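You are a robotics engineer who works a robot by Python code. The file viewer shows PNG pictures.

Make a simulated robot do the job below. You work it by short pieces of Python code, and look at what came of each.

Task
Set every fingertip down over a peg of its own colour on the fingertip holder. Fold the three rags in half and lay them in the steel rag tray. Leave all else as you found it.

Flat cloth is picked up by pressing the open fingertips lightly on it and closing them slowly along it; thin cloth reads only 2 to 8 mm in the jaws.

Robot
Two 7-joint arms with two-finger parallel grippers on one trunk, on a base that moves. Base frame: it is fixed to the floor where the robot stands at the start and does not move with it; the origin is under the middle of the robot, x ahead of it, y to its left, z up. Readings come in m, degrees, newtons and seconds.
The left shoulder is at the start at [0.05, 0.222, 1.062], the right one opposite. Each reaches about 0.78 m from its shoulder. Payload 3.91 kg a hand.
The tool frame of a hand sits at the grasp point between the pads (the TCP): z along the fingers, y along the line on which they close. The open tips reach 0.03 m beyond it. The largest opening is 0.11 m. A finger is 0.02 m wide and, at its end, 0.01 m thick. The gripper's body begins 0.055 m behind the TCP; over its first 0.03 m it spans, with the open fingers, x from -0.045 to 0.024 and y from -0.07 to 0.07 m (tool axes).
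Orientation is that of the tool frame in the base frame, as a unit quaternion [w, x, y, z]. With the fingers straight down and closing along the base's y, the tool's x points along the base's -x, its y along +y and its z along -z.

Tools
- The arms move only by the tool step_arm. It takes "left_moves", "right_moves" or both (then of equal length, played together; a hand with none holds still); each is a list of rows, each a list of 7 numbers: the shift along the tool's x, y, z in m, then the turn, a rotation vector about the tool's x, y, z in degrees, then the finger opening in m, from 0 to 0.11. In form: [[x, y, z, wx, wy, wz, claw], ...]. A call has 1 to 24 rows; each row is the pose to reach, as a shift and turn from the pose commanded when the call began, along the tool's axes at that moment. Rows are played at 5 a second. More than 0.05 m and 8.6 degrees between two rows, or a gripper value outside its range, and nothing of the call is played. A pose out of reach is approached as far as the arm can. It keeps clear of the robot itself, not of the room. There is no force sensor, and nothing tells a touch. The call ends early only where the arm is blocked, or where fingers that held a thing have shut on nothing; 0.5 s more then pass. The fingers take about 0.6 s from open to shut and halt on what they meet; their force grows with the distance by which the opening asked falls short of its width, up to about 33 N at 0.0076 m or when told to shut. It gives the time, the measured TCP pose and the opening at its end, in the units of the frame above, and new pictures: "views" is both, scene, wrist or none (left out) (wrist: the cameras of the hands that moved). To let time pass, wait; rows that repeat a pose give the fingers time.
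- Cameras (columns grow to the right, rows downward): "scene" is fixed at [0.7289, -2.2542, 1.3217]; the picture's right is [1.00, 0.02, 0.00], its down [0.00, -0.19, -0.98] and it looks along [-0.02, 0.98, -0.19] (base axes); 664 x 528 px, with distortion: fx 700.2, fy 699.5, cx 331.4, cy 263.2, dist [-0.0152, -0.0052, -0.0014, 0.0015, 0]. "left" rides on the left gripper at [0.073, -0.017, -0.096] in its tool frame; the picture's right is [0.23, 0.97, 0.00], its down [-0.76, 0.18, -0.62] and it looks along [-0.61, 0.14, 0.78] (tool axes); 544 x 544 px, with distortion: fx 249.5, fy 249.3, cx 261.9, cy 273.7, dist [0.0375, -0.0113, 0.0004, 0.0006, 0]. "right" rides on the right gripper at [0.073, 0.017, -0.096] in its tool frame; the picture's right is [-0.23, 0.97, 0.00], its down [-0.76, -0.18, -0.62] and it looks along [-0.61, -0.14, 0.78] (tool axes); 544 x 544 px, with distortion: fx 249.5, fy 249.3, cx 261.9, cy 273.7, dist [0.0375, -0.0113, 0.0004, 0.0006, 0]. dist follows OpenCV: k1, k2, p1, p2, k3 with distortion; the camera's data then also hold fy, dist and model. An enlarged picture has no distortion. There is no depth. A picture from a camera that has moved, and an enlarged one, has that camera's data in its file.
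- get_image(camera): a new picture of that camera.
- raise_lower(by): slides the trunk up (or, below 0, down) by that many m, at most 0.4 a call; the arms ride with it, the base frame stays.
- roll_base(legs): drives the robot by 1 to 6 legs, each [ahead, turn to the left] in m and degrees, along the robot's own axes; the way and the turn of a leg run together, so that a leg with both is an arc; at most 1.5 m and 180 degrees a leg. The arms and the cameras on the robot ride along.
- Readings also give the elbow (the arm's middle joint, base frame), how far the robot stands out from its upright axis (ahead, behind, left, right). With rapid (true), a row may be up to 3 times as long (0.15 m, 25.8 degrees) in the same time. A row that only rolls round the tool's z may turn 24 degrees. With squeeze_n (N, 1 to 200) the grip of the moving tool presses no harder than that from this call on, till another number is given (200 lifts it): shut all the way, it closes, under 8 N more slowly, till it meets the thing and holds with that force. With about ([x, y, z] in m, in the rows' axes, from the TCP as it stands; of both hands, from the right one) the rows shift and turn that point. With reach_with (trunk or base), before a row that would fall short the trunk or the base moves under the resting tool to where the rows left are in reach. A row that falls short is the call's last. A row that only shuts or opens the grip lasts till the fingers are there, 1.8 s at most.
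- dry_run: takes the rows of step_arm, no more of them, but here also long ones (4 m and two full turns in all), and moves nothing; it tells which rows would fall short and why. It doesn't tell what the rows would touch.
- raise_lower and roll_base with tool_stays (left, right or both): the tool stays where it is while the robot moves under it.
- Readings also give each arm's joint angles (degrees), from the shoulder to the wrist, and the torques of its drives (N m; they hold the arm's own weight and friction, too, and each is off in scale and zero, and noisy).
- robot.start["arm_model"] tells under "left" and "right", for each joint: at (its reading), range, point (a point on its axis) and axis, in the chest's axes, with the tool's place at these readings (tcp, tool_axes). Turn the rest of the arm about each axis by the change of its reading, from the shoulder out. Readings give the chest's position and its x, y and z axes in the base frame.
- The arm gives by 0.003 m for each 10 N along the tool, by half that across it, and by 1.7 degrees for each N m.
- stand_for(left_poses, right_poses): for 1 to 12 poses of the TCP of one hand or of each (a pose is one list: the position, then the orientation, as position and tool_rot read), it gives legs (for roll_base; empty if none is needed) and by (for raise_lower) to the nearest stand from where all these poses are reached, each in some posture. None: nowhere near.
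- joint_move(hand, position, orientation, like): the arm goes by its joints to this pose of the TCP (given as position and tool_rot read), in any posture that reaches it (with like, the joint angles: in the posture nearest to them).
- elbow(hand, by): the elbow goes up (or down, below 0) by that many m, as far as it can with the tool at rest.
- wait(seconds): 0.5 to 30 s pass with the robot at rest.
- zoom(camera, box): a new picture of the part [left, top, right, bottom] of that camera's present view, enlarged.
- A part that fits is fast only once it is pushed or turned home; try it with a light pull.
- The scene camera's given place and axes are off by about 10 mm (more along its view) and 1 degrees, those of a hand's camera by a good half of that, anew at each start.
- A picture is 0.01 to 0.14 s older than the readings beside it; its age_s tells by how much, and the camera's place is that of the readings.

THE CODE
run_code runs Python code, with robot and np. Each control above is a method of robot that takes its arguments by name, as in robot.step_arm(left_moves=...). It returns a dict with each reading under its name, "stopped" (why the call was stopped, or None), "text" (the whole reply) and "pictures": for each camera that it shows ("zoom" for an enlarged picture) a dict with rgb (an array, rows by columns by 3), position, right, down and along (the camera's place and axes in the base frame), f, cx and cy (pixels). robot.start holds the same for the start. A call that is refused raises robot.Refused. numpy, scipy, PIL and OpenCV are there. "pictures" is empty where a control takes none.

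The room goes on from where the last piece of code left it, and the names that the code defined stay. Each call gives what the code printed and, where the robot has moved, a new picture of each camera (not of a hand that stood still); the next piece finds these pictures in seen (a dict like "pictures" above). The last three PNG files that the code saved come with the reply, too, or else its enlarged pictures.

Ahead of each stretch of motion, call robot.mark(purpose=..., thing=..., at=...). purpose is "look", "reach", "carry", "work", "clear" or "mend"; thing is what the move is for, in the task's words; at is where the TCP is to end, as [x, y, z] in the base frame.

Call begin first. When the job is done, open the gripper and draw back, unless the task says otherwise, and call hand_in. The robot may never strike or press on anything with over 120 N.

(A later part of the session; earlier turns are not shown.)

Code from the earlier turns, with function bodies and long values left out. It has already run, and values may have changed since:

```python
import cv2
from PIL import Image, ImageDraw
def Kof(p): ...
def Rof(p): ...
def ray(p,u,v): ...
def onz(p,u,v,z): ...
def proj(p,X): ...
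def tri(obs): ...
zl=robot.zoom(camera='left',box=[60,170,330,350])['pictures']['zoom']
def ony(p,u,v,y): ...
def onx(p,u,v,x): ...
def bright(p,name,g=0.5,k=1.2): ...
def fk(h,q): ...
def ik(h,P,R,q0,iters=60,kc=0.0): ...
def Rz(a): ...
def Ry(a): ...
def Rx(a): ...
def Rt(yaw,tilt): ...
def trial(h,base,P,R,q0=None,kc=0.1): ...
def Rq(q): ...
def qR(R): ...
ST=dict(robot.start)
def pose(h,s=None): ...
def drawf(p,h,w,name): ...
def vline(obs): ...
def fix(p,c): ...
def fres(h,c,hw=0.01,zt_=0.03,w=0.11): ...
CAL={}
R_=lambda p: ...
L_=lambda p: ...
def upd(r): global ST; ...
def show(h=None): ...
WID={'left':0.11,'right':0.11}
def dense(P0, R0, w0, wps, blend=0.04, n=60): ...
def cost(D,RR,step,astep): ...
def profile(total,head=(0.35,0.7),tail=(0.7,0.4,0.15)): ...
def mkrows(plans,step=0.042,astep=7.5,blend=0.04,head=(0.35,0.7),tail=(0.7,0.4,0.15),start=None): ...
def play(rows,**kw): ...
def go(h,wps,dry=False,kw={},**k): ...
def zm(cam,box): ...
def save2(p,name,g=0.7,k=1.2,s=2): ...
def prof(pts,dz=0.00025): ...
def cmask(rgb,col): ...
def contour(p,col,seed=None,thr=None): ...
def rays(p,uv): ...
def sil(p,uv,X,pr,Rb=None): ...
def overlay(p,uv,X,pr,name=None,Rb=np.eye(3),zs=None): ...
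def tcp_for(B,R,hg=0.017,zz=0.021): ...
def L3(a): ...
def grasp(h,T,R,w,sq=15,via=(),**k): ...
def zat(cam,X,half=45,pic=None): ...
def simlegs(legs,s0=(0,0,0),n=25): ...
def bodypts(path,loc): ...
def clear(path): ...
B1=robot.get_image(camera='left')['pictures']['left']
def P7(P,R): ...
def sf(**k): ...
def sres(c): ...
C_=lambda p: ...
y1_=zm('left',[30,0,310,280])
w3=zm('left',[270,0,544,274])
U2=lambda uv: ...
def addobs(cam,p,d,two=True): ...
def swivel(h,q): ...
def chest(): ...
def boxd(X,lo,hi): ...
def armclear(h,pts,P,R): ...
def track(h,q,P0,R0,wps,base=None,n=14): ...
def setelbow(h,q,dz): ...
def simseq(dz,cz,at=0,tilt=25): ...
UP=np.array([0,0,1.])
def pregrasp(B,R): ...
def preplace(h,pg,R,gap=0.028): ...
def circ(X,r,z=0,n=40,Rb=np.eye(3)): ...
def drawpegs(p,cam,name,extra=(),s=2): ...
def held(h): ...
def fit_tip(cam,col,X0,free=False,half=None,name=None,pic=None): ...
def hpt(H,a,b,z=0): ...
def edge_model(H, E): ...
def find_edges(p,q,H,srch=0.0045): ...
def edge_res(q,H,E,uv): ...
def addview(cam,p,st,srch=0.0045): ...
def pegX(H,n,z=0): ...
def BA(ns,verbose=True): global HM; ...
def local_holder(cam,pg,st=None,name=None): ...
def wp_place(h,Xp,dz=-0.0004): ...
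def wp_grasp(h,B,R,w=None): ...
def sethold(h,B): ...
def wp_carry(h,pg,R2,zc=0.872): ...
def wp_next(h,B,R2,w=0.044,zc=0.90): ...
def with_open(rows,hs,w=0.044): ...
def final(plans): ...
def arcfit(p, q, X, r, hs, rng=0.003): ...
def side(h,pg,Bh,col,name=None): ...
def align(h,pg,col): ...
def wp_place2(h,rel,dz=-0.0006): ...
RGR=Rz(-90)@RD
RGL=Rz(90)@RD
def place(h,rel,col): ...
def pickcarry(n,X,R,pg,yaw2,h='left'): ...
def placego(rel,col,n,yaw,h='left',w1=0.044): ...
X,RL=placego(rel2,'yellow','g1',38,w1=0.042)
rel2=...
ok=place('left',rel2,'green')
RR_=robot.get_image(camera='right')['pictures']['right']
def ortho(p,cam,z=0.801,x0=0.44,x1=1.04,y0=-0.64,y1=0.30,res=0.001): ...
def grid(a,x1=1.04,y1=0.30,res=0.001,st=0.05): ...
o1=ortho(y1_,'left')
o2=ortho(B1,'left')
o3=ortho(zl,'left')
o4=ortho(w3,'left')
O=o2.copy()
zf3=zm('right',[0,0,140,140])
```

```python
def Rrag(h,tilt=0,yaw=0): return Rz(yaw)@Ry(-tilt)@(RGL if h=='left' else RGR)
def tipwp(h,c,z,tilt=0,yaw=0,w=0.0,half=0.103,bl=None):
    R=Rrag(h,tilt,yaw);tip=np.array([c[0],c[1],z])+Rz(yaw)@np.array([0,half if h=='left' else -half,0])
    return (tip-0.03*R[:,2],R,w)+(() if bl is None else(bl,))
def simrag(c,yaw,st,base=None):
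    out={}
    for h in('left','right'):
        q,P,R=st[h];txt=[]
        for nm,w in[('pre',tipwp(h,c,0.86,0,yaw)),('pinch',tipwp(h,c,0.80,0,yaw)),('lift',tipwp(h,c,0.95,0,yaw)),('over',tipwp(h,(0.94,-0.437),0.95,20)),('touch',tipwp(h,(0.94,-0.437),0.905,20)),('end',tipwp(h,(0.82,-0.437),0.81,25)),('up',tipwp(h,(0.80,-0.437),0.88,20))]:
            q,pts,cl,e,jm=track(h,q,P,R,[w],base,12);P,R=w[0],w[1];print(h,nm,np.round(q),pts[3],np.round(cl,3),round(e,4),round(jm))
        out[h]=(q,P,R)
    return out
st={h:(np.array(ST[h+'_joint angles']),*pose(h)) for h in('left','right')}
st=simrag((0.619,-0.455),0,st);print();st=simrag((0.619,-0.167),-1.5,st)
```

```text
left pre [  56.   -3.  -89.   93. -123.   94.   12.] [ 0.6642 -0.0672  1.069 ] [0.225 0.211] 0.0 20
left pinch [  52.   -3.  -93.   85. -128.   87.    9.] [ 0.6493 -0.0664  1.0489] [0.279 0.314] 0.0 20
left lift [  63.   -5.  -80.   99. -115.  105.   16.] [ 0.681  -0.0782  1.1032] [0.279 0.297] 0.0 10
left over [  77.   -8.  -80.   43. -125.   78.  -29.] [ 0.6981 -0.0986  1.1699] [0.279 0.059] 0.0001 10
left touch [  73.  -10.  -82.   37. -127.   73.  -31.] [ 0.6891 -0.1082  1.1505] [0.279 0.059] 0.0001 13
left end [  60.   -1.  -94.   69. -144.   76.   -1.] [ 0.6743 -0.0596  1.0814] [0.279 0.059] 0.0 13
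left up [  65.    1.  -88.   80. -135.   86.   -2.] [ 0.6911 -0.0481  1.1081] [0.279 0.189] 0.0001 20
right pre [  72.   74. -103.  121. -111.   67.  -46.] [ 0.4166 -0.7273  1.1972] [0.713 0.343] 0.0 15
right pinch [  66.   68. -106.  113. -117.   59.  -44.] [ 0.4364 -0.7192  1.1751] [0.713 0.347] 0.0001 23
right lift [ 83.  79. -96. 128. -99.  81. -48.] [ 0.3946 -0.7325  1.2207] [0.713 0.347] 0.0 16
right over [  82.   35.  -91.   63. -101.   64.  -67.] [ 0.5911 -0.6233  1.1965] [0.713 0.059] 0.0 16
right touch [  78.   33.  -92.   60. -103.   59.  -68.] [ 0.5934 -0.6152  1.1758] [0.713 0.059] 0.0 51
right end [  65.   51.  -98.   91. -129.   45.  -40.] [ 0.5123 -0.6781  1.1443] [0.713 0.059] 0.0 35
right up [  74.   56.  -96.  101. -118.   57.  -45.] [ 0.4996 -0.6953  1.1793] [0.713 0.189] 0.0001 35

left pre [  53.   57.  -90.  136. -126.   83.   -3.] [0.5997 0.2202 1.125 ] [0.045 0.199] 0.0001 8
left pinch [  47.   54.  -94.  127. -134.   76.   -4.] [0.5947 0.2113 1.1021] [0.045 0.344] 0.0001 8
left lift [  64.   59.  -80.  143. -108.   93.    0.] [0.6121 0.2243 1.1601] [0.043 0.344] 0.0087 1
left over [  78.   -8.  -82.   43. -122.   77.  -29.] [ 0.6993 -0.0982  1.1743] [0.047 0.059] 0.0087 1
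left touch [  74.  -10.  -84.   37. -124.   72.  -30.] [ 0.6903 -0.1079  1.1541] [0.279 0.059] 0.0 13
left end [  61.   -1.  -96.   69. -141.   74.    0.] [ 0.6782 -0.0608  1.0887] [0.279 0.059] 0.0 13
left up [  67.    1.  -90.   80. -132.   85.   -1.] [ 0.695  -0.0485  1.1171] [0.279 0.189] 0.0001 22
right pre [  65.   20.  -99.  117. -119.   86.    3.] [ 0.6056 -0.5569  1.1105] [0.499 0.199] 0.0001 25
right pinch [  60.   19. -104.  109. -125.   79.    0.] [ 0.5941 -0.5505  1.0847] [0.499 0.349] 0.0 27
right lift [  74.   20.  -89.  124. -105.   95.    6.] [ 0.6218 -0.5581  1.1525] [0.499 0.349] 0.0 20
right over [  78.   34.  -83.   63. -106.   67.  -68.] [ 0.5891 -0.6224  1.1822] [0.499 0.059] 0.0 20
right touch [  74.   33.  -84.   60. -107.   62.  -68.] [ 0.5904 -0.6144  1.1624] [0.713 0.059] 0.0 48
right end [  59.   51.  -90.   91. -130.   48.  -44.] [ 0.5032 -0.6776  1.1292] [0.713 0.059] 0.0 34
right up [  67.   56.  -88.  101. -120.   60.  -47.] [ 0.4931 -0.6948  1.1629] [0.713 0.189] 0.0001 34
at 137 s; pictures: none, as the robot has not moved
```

```python
CY=(0.6188,-0.455);W0=0.05
P,R=pose('left');A=P-0.02*R[:,2];A[2]=0.905;WID['left']=0.036
wl=[(A,R,0.036,0.022),tipwp('left',CY,0.865,0,0,W0,bl=0.02),tipwp('left',CY,0.835,0,0,W0)]
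P,R=pose('right')
wr=[(P-0.01*UP,R,0.06,0.02),tipwp('right',CY,0.865,0,0,W0,bl=0.02),tipwp('right',CY,0.835,0,0,W0)]
rows=with_open(mkrows({'left':wl,'right':wr},step=0.04,astep=8.2),['left'],0.036);print(len(rows['left_moves']));t=robot.dry_run(**rows)['text'];print(t)
if 'every row is in reach' in t:
    robot.mark(purpose='reach',thing='yellow rag',at=L3(wl[-1][0]))
    r=play(rows,squeeze_n=200);show();print(wl[-1][0],wr[-1][0])
    ks=zm('scene',[240,220,470,360]);save2(ks,'a3.png',s=2)
    ks2=zm('scene',[365,255,445,315]);save2(ks2,'a2.png',s=1)
```

```text
17
every row is in reach
left [0.6184, -0.3527, 0.8637] [0.004, -0.707, 0.707, 0.002] w 0.0503 q [56.8, -3.8, -93.2, 89.4, -123.3, 89.6, 12.4] elb [0.663, -0.07, 1.069]
right [0.6195, -0.5583, 0.8646] [-0.002, 0.708, 0.706, 0.001] w 0.0513 q [70.2, 71.8, -105.3, 118.0, -113.2, 63.5, -45.4] elb [0.425, -0.725, 1.19]
t 141.5 base [0.3458, -0.21, -8.2] chest [0.3439, -0.2092, 1.2323] stopped None
[ 0.6188 -0.352   0.865 ] [ 0.6188 -0.558   0.865 ]
at 141 s; pictures: scene, right, left, a3.png, a2.png
```

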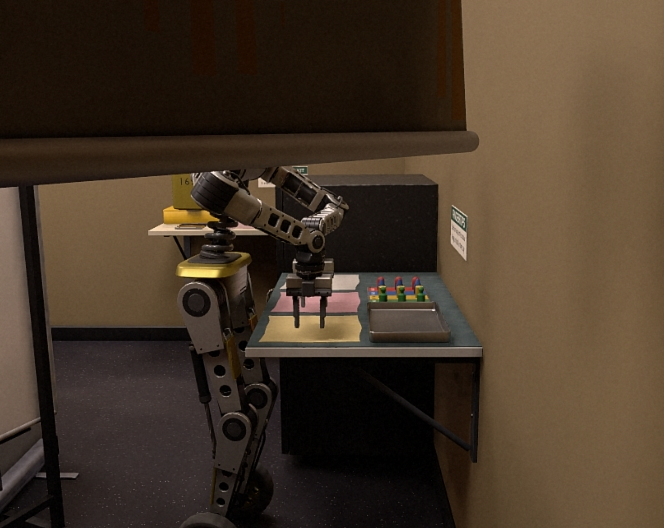

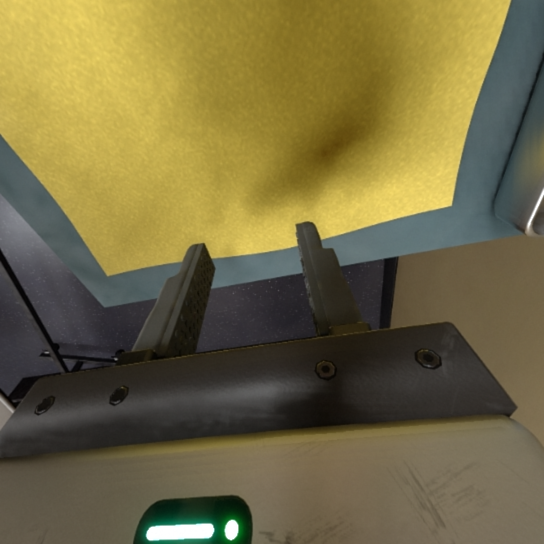

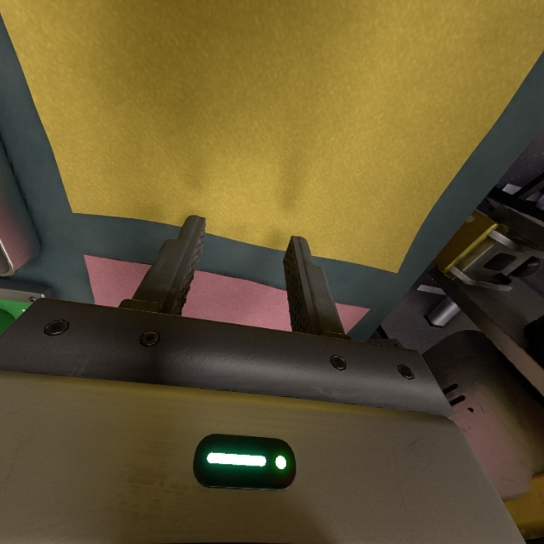

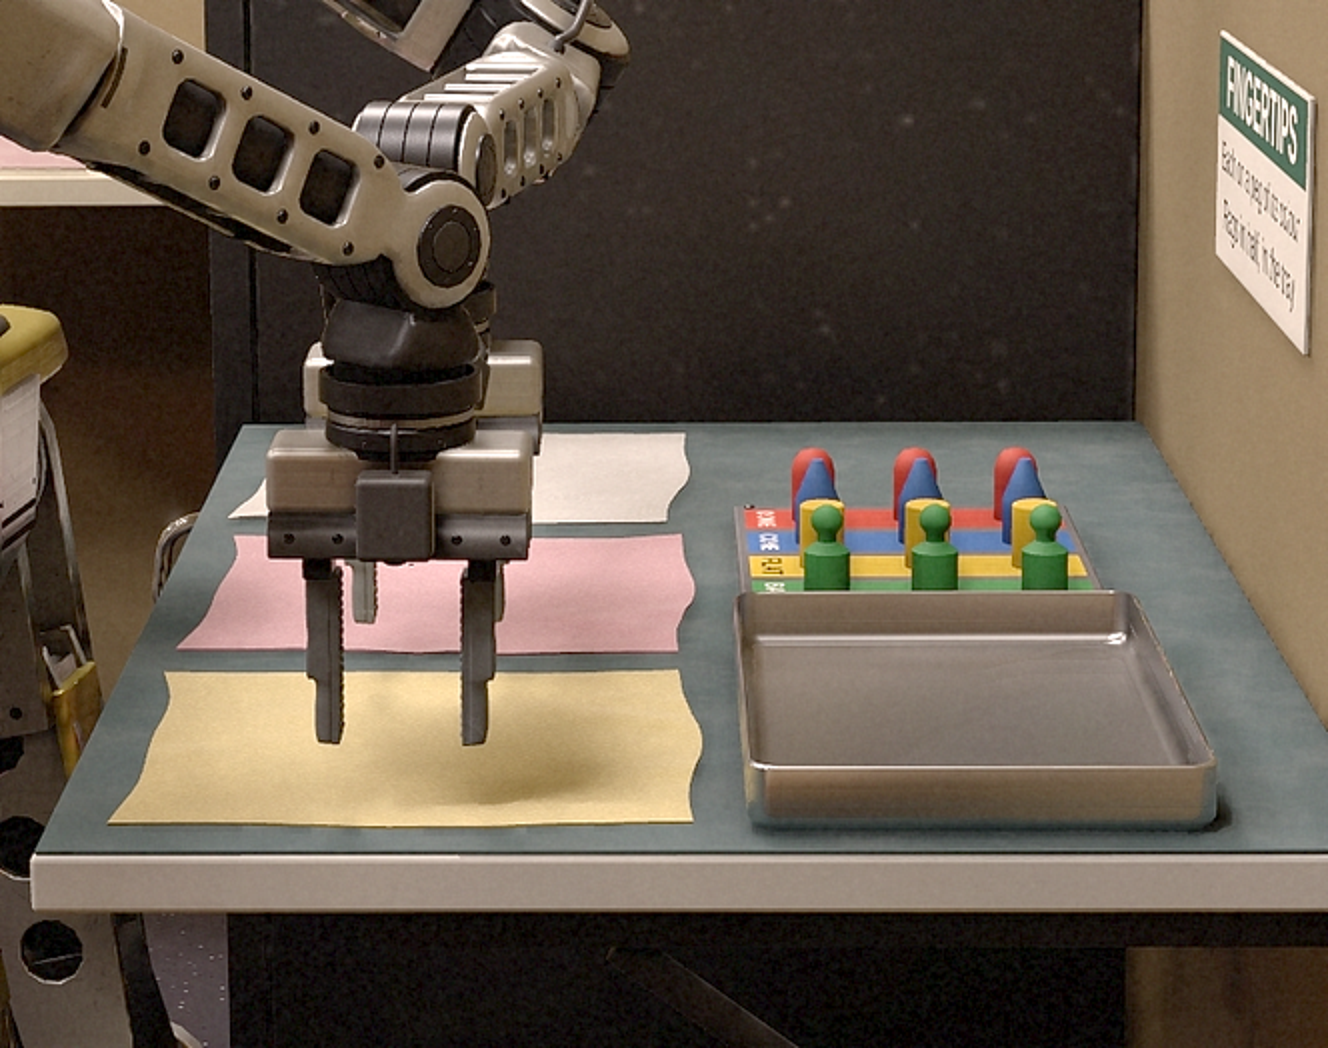

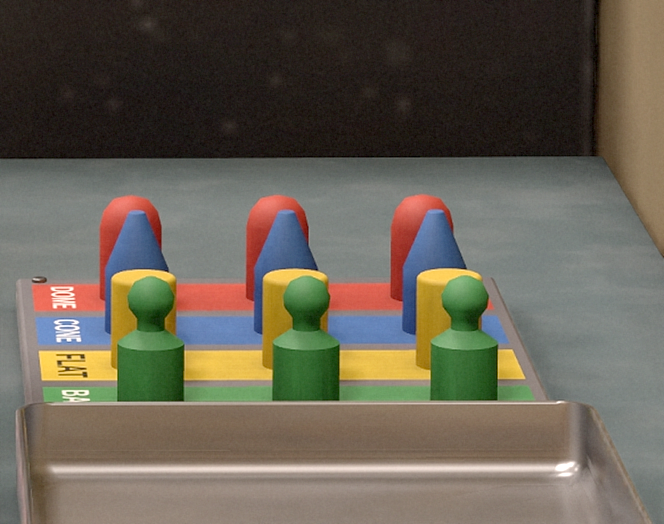

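```python
def ragview(name,x0=0.45,x1=0.80,y0=-0.62,y1=-0.28,z=0.8012,res=0.0005,pics=None):
    pics=pics or {h:robot.get_image(camera=h)['pictures'][h] for h in('left','right')}
    a=ortho(pics['left'],'left',z,x0,x1,y0,y1,res);b=ortho(pics['right'],'right',z,x0,x1,y0,y1,res);n=a.shape[1]//2
    O=np.hstack([a[:,:n],b[:,n:]]);O=np.clip((O/255.)**0.7*255*1.15,0,255).astype('uint8');im=grid(O,x1,y1,res);im.save(name);return O,pics
O,pics=ragview('a1.png')
m=cmask(O,'yellow')>0.2
for y in(-0.335,-0.345,-0.352,-0.365,-0.38,-0.53,-0.545,-0.558,-0.57):
    c=int((-0.28-y)/0.0005);r_=np.where(m[:,c])[0];r_=r_[(r_>80)&(r_<660)];print(y,0.8-r_.min()*0.0005,0.8-r_.max()*0.0005,0.8-(r_.min()+r_.max())/2*0.0005)
```

```text
-0.335 0.7365 0.49050000000000005 0.6135
-0.345 0.7370000000000001 0.49250000000000005 0.61475
-0.352 0.7375 0.49400000000000005 0.61575
-0.365 0.738 0.49600000000000005 0.617
-0.38 0.7395 0.49800000000000005 0.61875
-0.53 0.7415 0.5 0.62075
-0.545 0.728 0.49850000000000005 0.6132500000000001
-0.558 0.6895 0.49750000000000005 0.5935
-0.57 0.6655 0.49650000000000005 0.5810000000000001
at 141 s; pictures: a1.png
```

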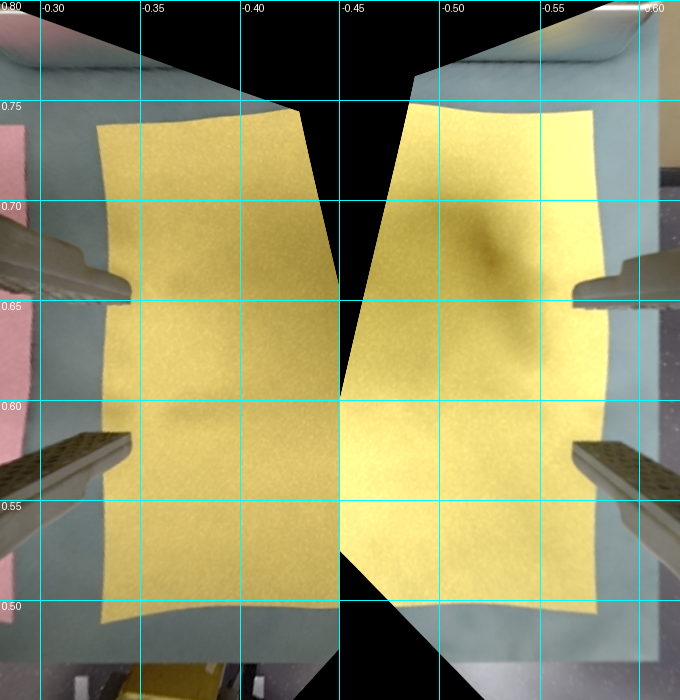

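```python
CY=(0.6188,-0.457);YW=1.0
plans={h:[tipwp(h,CY,0.815,0,YW,W0,bl=0.005),tipwp(h,CY,0.7993,0,YW,W0)] for h in('left','right')}
rows=mkrows(plans,step=0.014,head=(0.6,),tail=(0.6,0.35,0.15));print(len(rows['left_moves']))
tq0={h:np.array(ST[h+'_joint torques']) for h in plans}
robot.mark(purpose='reach',thing='yellow rag',at=L3(plans['left'][-1][0]))
r=play(rows);show()
for h in plans: print(h,(np.array(ST[h+'_position'])-plans[h][-1][0])*1000,np.array(ST[h+'_joint torques'])-tq0[h])
CMD={h:(plans[h][-1][0],plans[h][-1][1]) for h in plans}
ks=zm('scene',[280,295,345,345]);save2(ks,'a3.png',s=1)
```

```text
5
left [0.6175, -0.3543, 0.8317] [-0.001, 0.714, -0.7, 0.002] w 0.0501 q [54.0, -4.2, -95.5, 85.1, -125.8, 85.1, 11.7] elb [0.654, -0.071, 1.057]
right [0.6212, -0.5593, 0.8333] [0.006, 0.701, 0.713, 0.0] w 0.0488 q [66.3, 68.7, -106.4, 113.7, -117.2, 59.5, -45.0] elb [0.437, -0.72, 1.177]
t 143.1 base [0.3459, -0.21, -8.2] chest [0.3433, -0.2085, 1.2324] stopped None
left [ 0.4976 -0.2843  2.4   ] [-2.16 -0.14 -1.73 -0.26 -0.01 -0.04  0.07]
right [0.6024 0.6843 4.    ] [-2.52 -1.28 -2.76 -1.22  0.33 -0.07 -0.06]
at 143 s; pictures: scene, right, left, a3.png
```

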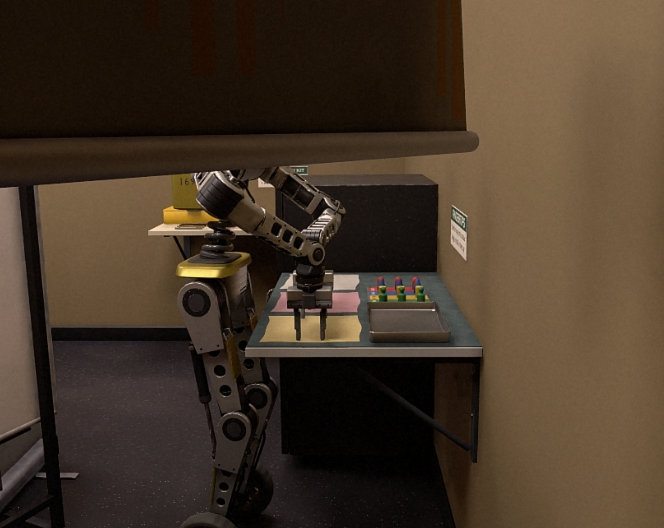

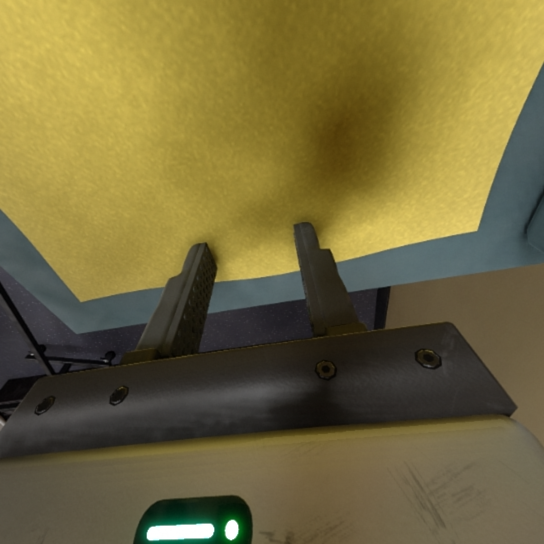

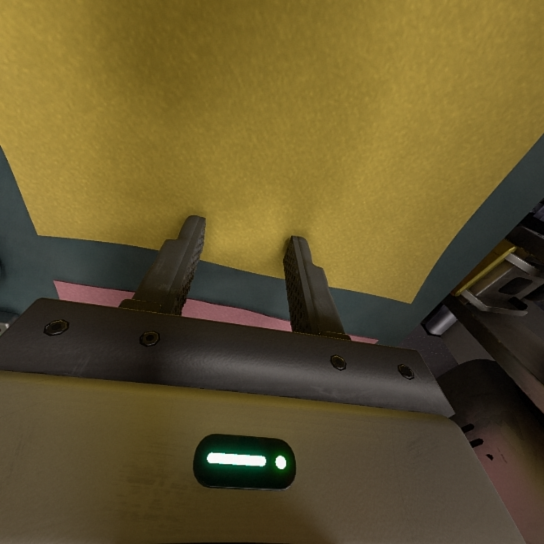

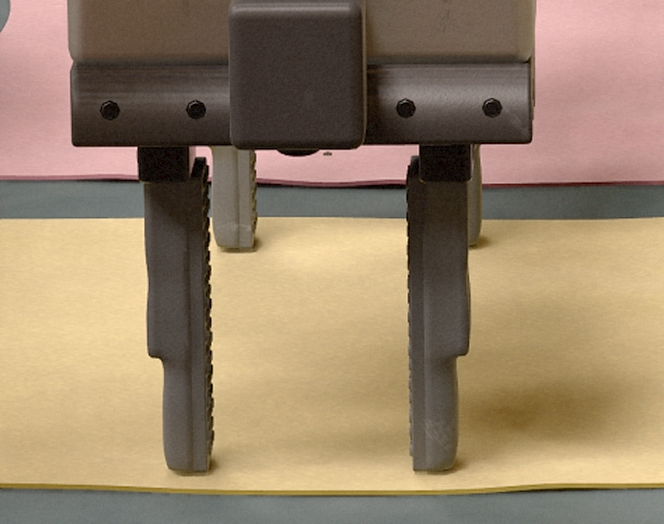

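```python
ws=[0.044,0.037,0.030,0.023,0.016,0.009,0.0]
rows={'left_moves':[[0,0,-0.0002,0,0,0,w] for w in ws],'right_moves':[[0,0,-0.0014,0,0,0,w] for w in ws]}
robot.mark(purpose='work',thing='yellow rag',at=L3(CMD['left'][0]))
r=play(rows);show()
CMD['left']=(CMD['left'][0]+0.0002*UP,CMD['left'][1]);CMD['right']=(CMD['right'][0]+0.0014*UP,CMD['right'][1])
ks=zm('scene',[255,285,375,355]);save2(ks,'a3.png',s=2)
O,pics=ragview('a1.png')
```

```text
left [0.6171, -0.3549, 0.8316] [-0.001, 0.714, -0.7, 0.003] w 0.0025 q [54.0, -4.2, -95.6, 85.2, -125.9, 85.1, 11.9] elb [0.654, -0.071, 1.057]
right [0.6207, -0.5593, 0.8334] [0.002, 0.701, 0.713, 0.001] w 0.0025 q [66.3, 68.8, -106.3, 113.6, -116.4, 59.5, -45.6] elb [0.436, -0.72, 1.177]
t 145.6 base [0.3458, -0.21, -8.2] chest [0.3433, -0.2087, 1.2323] stopped None
at 146 s; pictures: scene, right, left, a3.png, a1.png
```

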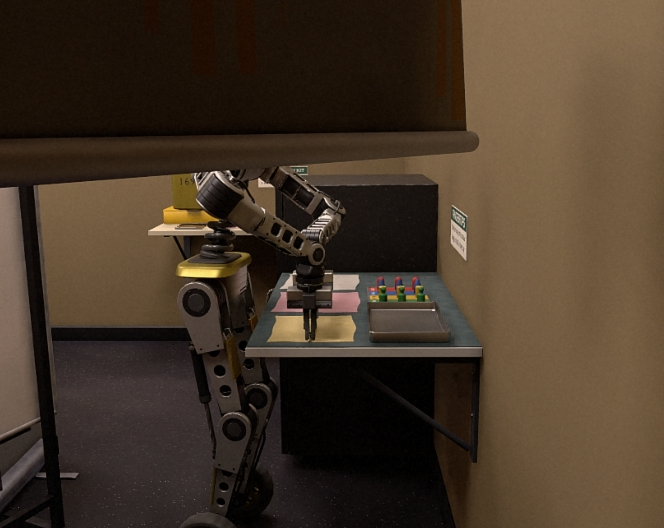

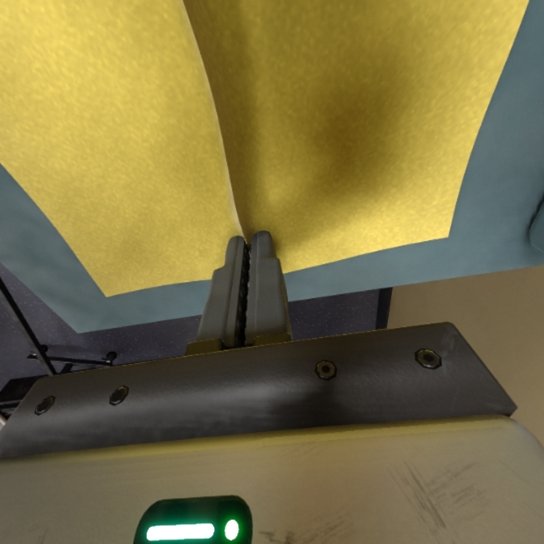

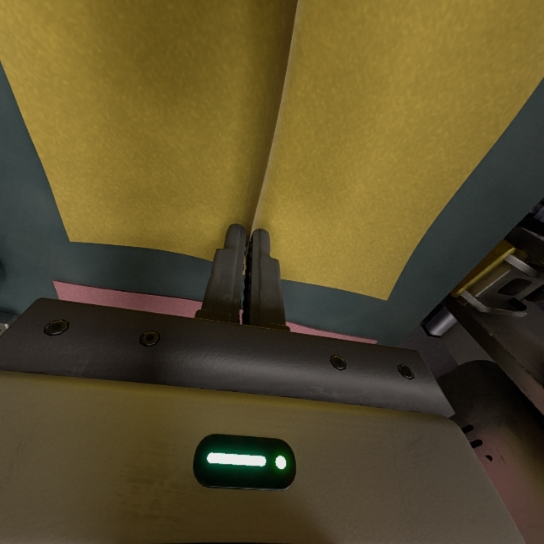

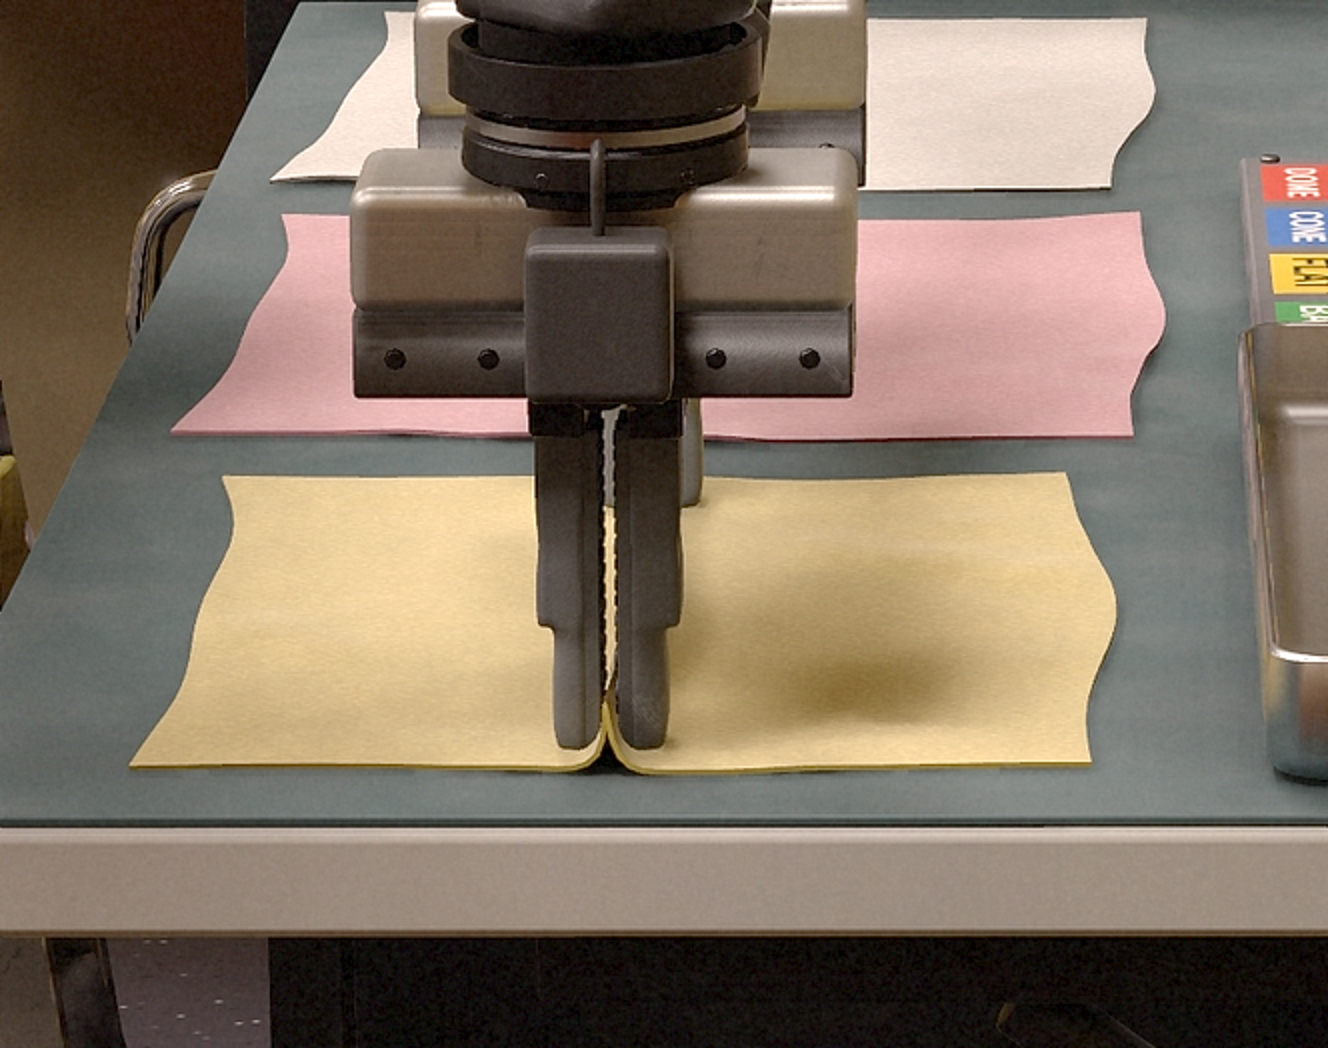

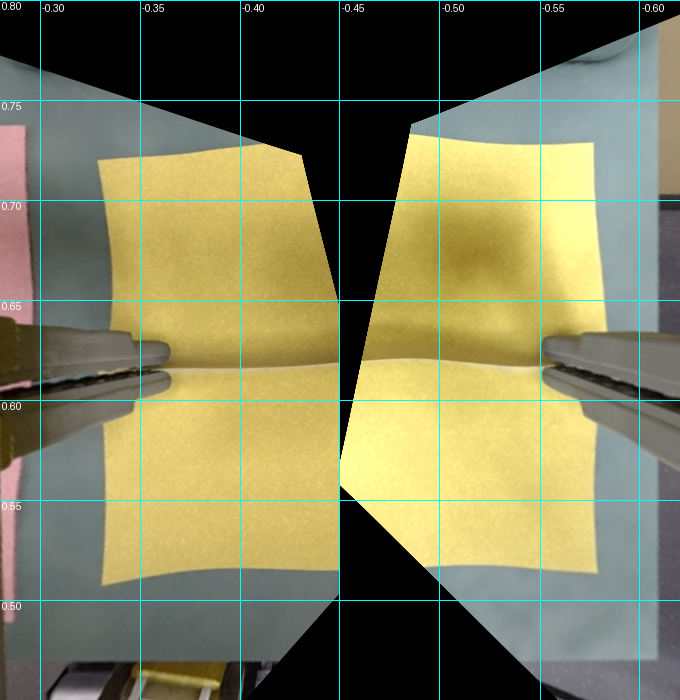

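```python
TY=-0.437
def both(spec,**k):
    plans={h:[tipwp(h,(s[0],s[1]),s[2],s[3],s[4],s[5],bl=s[6] if len(s)>6 else None) for s in spec] for h in('left','right')}
    rows=mkrows(plans,start=CMD,**k);return plans,rows
def run(plans,rows,**k):
    r=play(rows,**k)
    for h in plans:
        CMD[h]=(plans[h][-1][0],plans[h][-1][1]) if not r['stopped'] else pose(h);print(h,'off mm',np.round((np.array(ST[h+'_position'])-plans[h][-1][0])*1000,1),'w',ST[h+'_width'])
    return r
plans,rows=both([(CY[0],CY[1],0.955,0,YW,0.0,0.05),(0.80,TY,0.965,12,0,0.0,0.05),(0.925,TY,0.94,20,0,0.0)],step=0.028,head=(0.3,0.6,0.85),tail=(0.85,0.65,0.45,0.25,0.1))
print(len(rows['left_moves']));t=robot.dry_run(**rows)['text'];print(t)
if 'every row is in reach' in t:
    robot.mark(purpose='work',thing='yellow rag',at=L3(plans['left'][-1][0]))
    r=run(plans,rows);show()
    ks=zm('scene',[350,240,480,350]);save2(ks,'a3.png',s=2)
```

```text
20
every row is in reach
left off mm [0.1 0.7 0. ] w 0.0025
right off mm [-0.5  1.4  1.8] w 0.0025
left [0.9148, -0.3333, 0.9682] [-0.12, 0.697, -0.696, 0.123] w 0.0025 q [78.2, -5.9, -86.8, 48.9, -119.7, 76.8, -24.3] elb [0.703, -0.086, 1.173]
right [0.9142, -0.5386, 0.97] [0.126, 0.696, 0.696, 0.124] w 0.0025 q [81.0, 38.0, -91.0, 69.8, -103.9, 63.1, -62.9] elb [0.58, -0.636, 1.193]
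t 150.0 base [0.3458, -0.21, -8.2] chest [0.3438, -0.2092, 1.2317] stopped None
at 150 s; pictures: scene, right, left, a3.png
```

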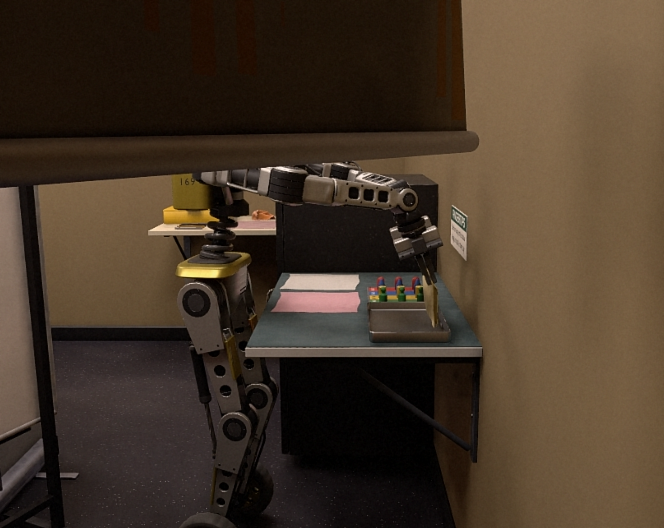

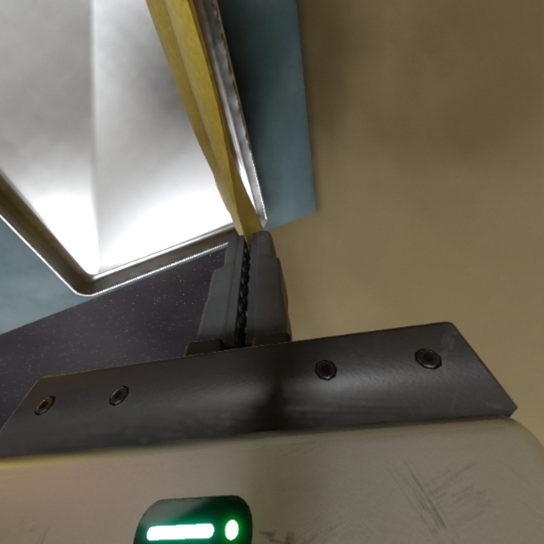

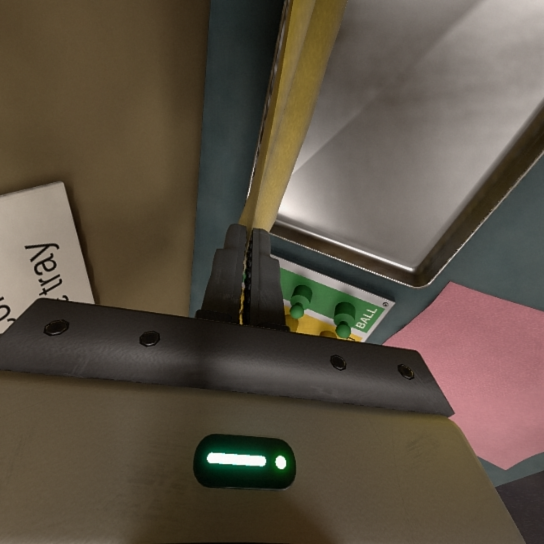

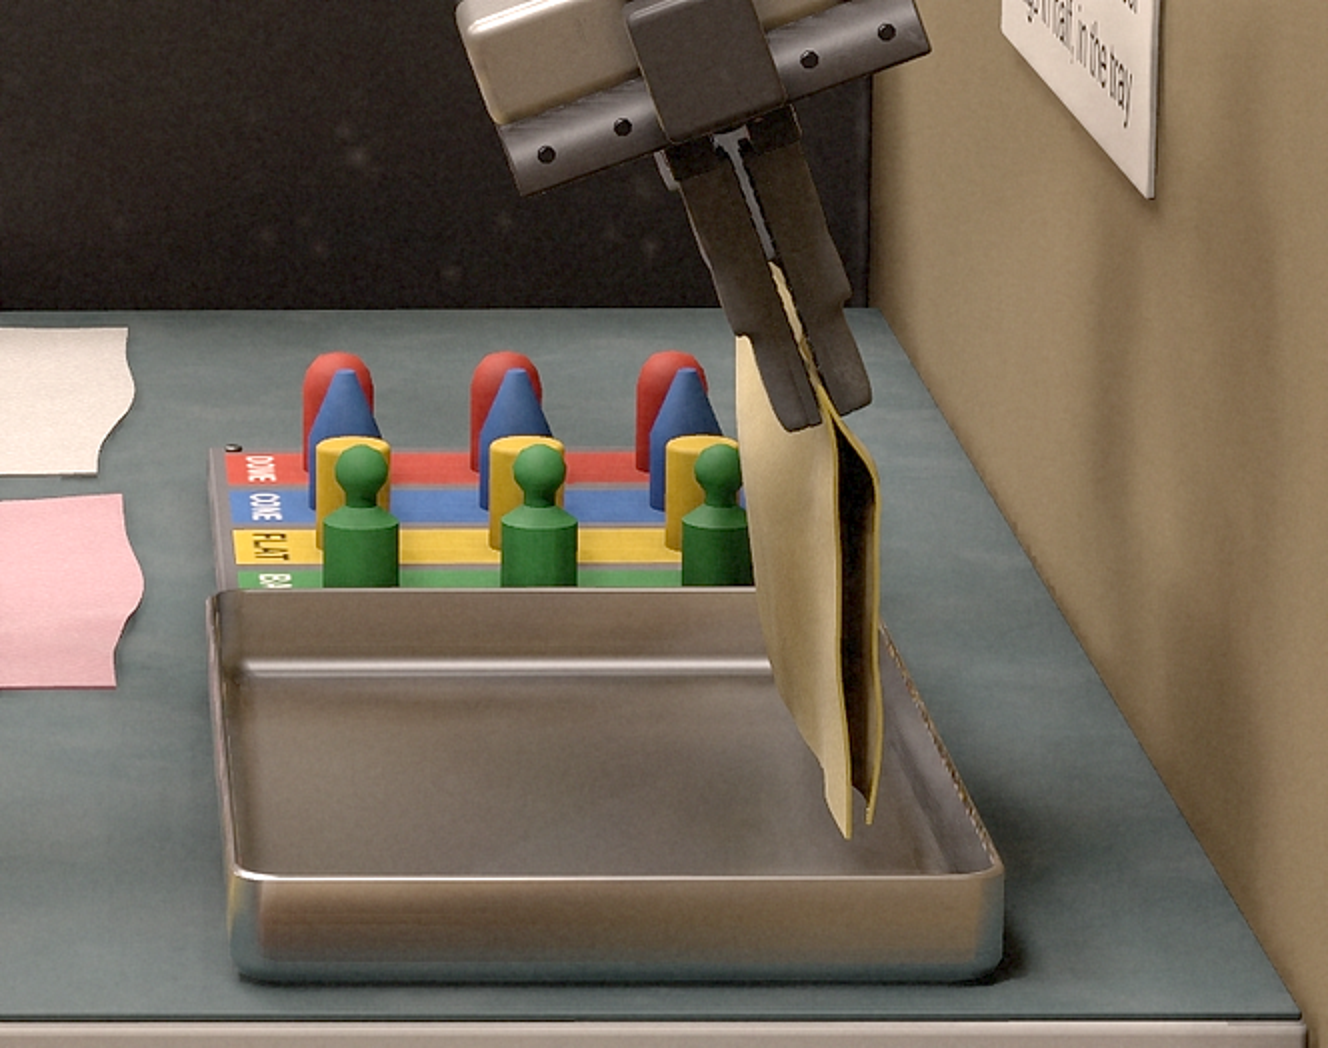

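```python
def layspec(dz=0.0,dx=0.0,x0=0.937):
    return [(x0+dx,TY,0.916+dz,20,0,0.0,0.008),(0.922+dx,TY,0.902+dz,21,0,0.0,0.012),(0.90+dx,TY,0.886+dz,22,0,0.0,0.015),(0.87+dx,TY,0.858+dz,24,0,0.0,0.015),(0.843+dx,TY,0.83+dz,26,0,0.0,0.012),(0.823+dx,TY,0.813+dz,27,0,0.0)]
plans,rows=both(layspec(),step=0.014,head=(0.5,0.8),tail=(0.8,0.5,0.25))
print(len(rows['left_moves']));t=robot.dry_run(**rows)['text'];print(t)
if 'every row is in reach' in t:
    robot.mark(purpose='carry',thing='yellow rag',at=L3(plans['left'][-1][0]))
    r=run(plans,rows);show()
    ks=zm('scene',[350,260,470,350]);save2(ks,'a3.png',s=2)
    O,pics=ragview('a1.png',0.72,1.0,-0.61,-0.265,0.805)
```

```text
16
every row is in reach
left off mm [-0.1  0.1 -0.4] w 0.0025
right off mm [-0.1  0.9  0.9] w 0.0025
left [0.8093, -0.3339, 0.8393] [-0.164, 0.689, -0.685, 0.168] w 0.0025 q [63.1, -1.7, -99.2, 69.9, -141.6, 73.3, 3.7] elb [0.681, -0.061, 1.096]
right [0.8093, -0.5391, 0.8406] [0.17, 0.686, 0.688, 0.164] w 0.0025 q [63.5, 51.6, -96.4, 92.1, -133.0, 44.7, -38.2] elb [0.508, -0.68, 1.141]
t 154.6 base [0.3458, -0.21, -8.2] chest [0.3438, -0.2092, 1.2326] stopped None
at 155 s; pictures: scene, right, left, a3.png, a1.png
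```

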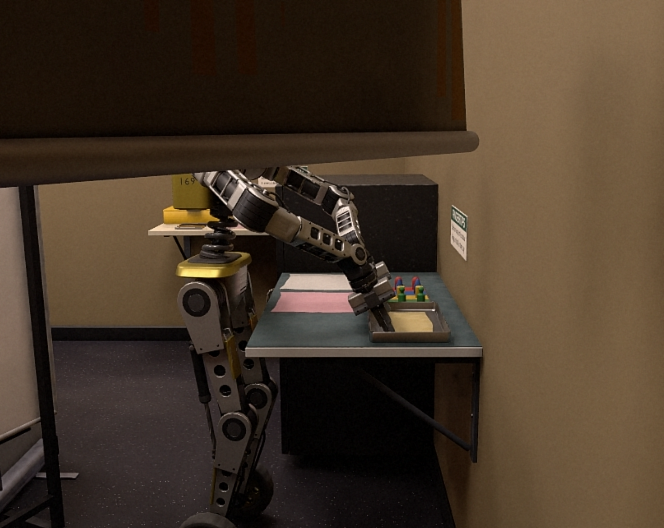

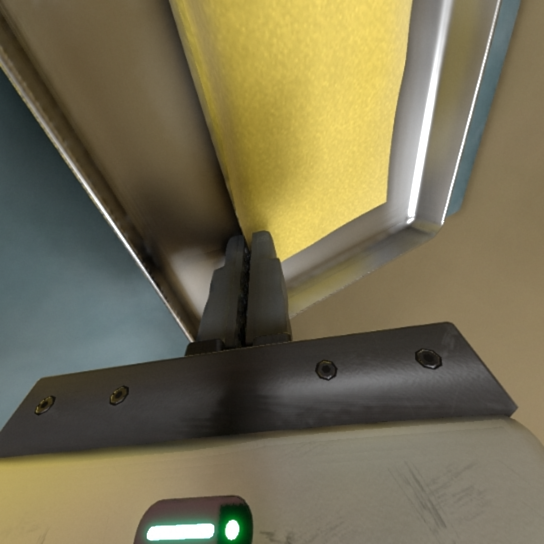

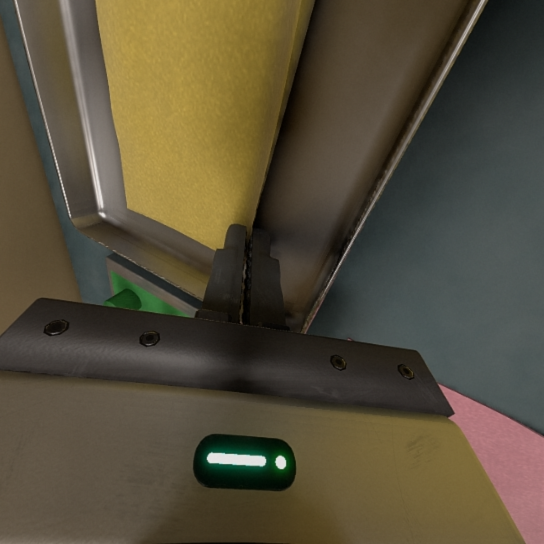

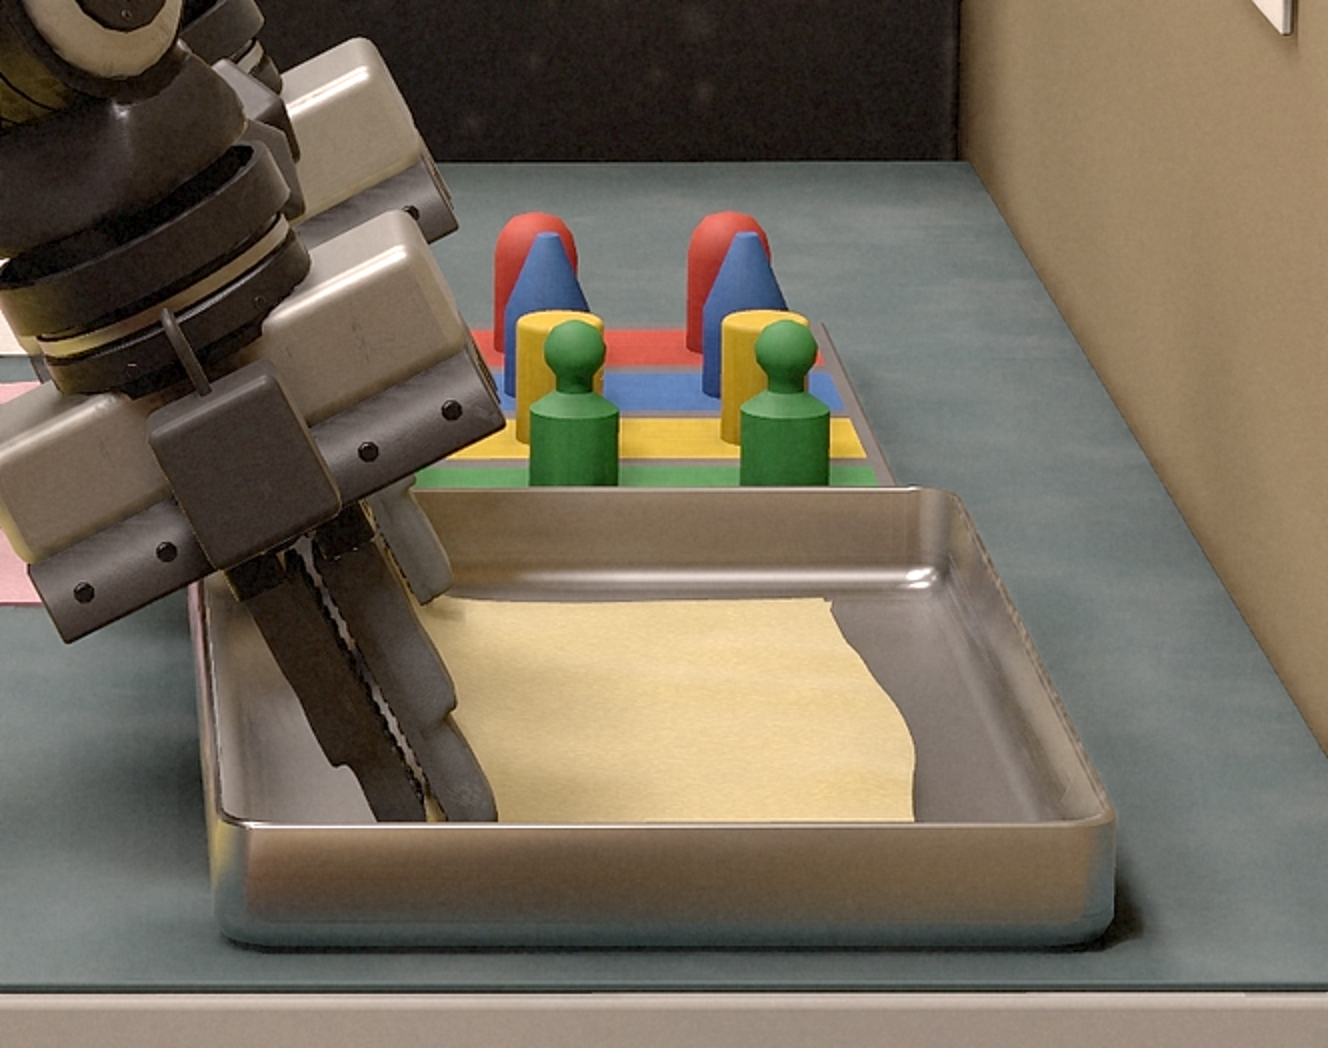

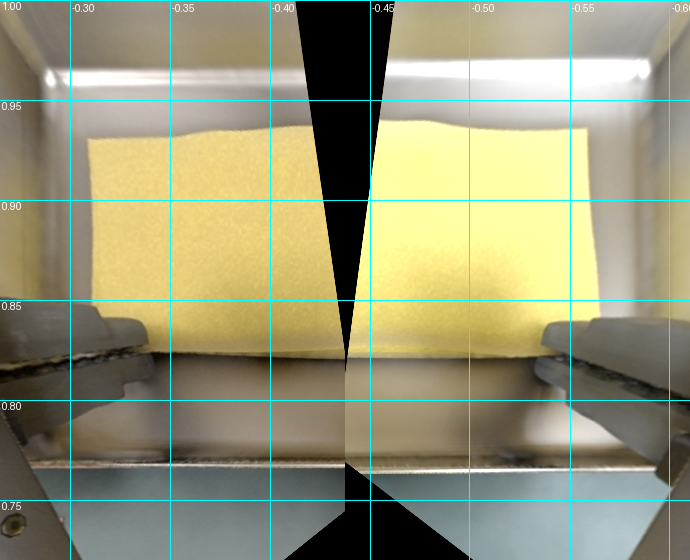

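```python
def release(dz=0.0,dx=0.0,end=None,**k):
    spec=[(0.808+dx,TY,0.843+dz,27,0,0.028,0.01),(0.785+dx,TY+0.005,0.885,20,0,0.04)] if end is None else [(0.808+dx,TY,0.843+dz,27,0,0.028,0.01)]+end
    for h in WID: WID[h]=0.02
    st={h:(CMD[h][0],CMD[h][1]) for h in CMD}
    plans,rows=both(spec,**{'step':0.022,**k})
    for kk in rows: rows[kk]=[[0,0,0,0,0,0,0.014]]+rows[kk]
    return plans,rows
plans,rows=release()
print(np.round(rows['left_moves'],4))
robot.mark(purpose='clear',thing='yellow rag',at=L3(plans['left'][-1][0]))
r=run(plans,rows);show()
ks=zm('scene',[350,260,470,350]);save2(ks,'a3.png',s=2)
O,pics=ragview('a1.png',0.72,1.0,-0.61,-0.265,0.805)
```

```text
[[ 0.      0.      0.      0.      0.      0.      0.014 ]
 [-0.     -0.0001 -0.0066  0.     -0.     -0.      0.0216]
 [-0.     -0.0002 -0.0199  0.     -0.     -0.      0.0247]
 [-0.0006 -0.0005 -0.0388 -0.7736 -0.     -0.      0.0293]
 [-0.0025 -0.0014 -0.0577 -3.5427  0.     -0.      0.0341]
 [-0.0039 -0.002  -0.0708 -5.4788  0.     -0.      0.0374]
 [-0.0047 -0.0024 -0.0784 -6.5851  0.      0.      0.0393]
 [-0.005  -0.0025 -0.0812 -7.      0.     -0.      0.04  ]]
left off mm [0.8 0.6 0.4] w 0.0405
right off mm [-1.   0.6  1.4] w 0.04
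left [0.7755, -0.3284, 0.9136] [-0.122, 0.697, -0.696, 0.125] w 0.0405 q [69.0, 2.7, -92.6, 84.7, -130.8, 85.2, 3.3] elb [0.699, -0.041, 1.126]
right [0.7737, -0.5344, 0.9146] [0.127, 0.695, 0.697, 0.124] w 0.04 q [73.0, 58.8, -95.8, 105.8, -120.4, 58.7, -42.0] elb [0.49, -0.701, 1.181]
t 157.0 base [0.3458, -0.21, -8.2] chest [0.3439, -0.2092, 1.2334] stopped None
at 157 s; pictures: scene, right, left, a3.png, a1.png
```

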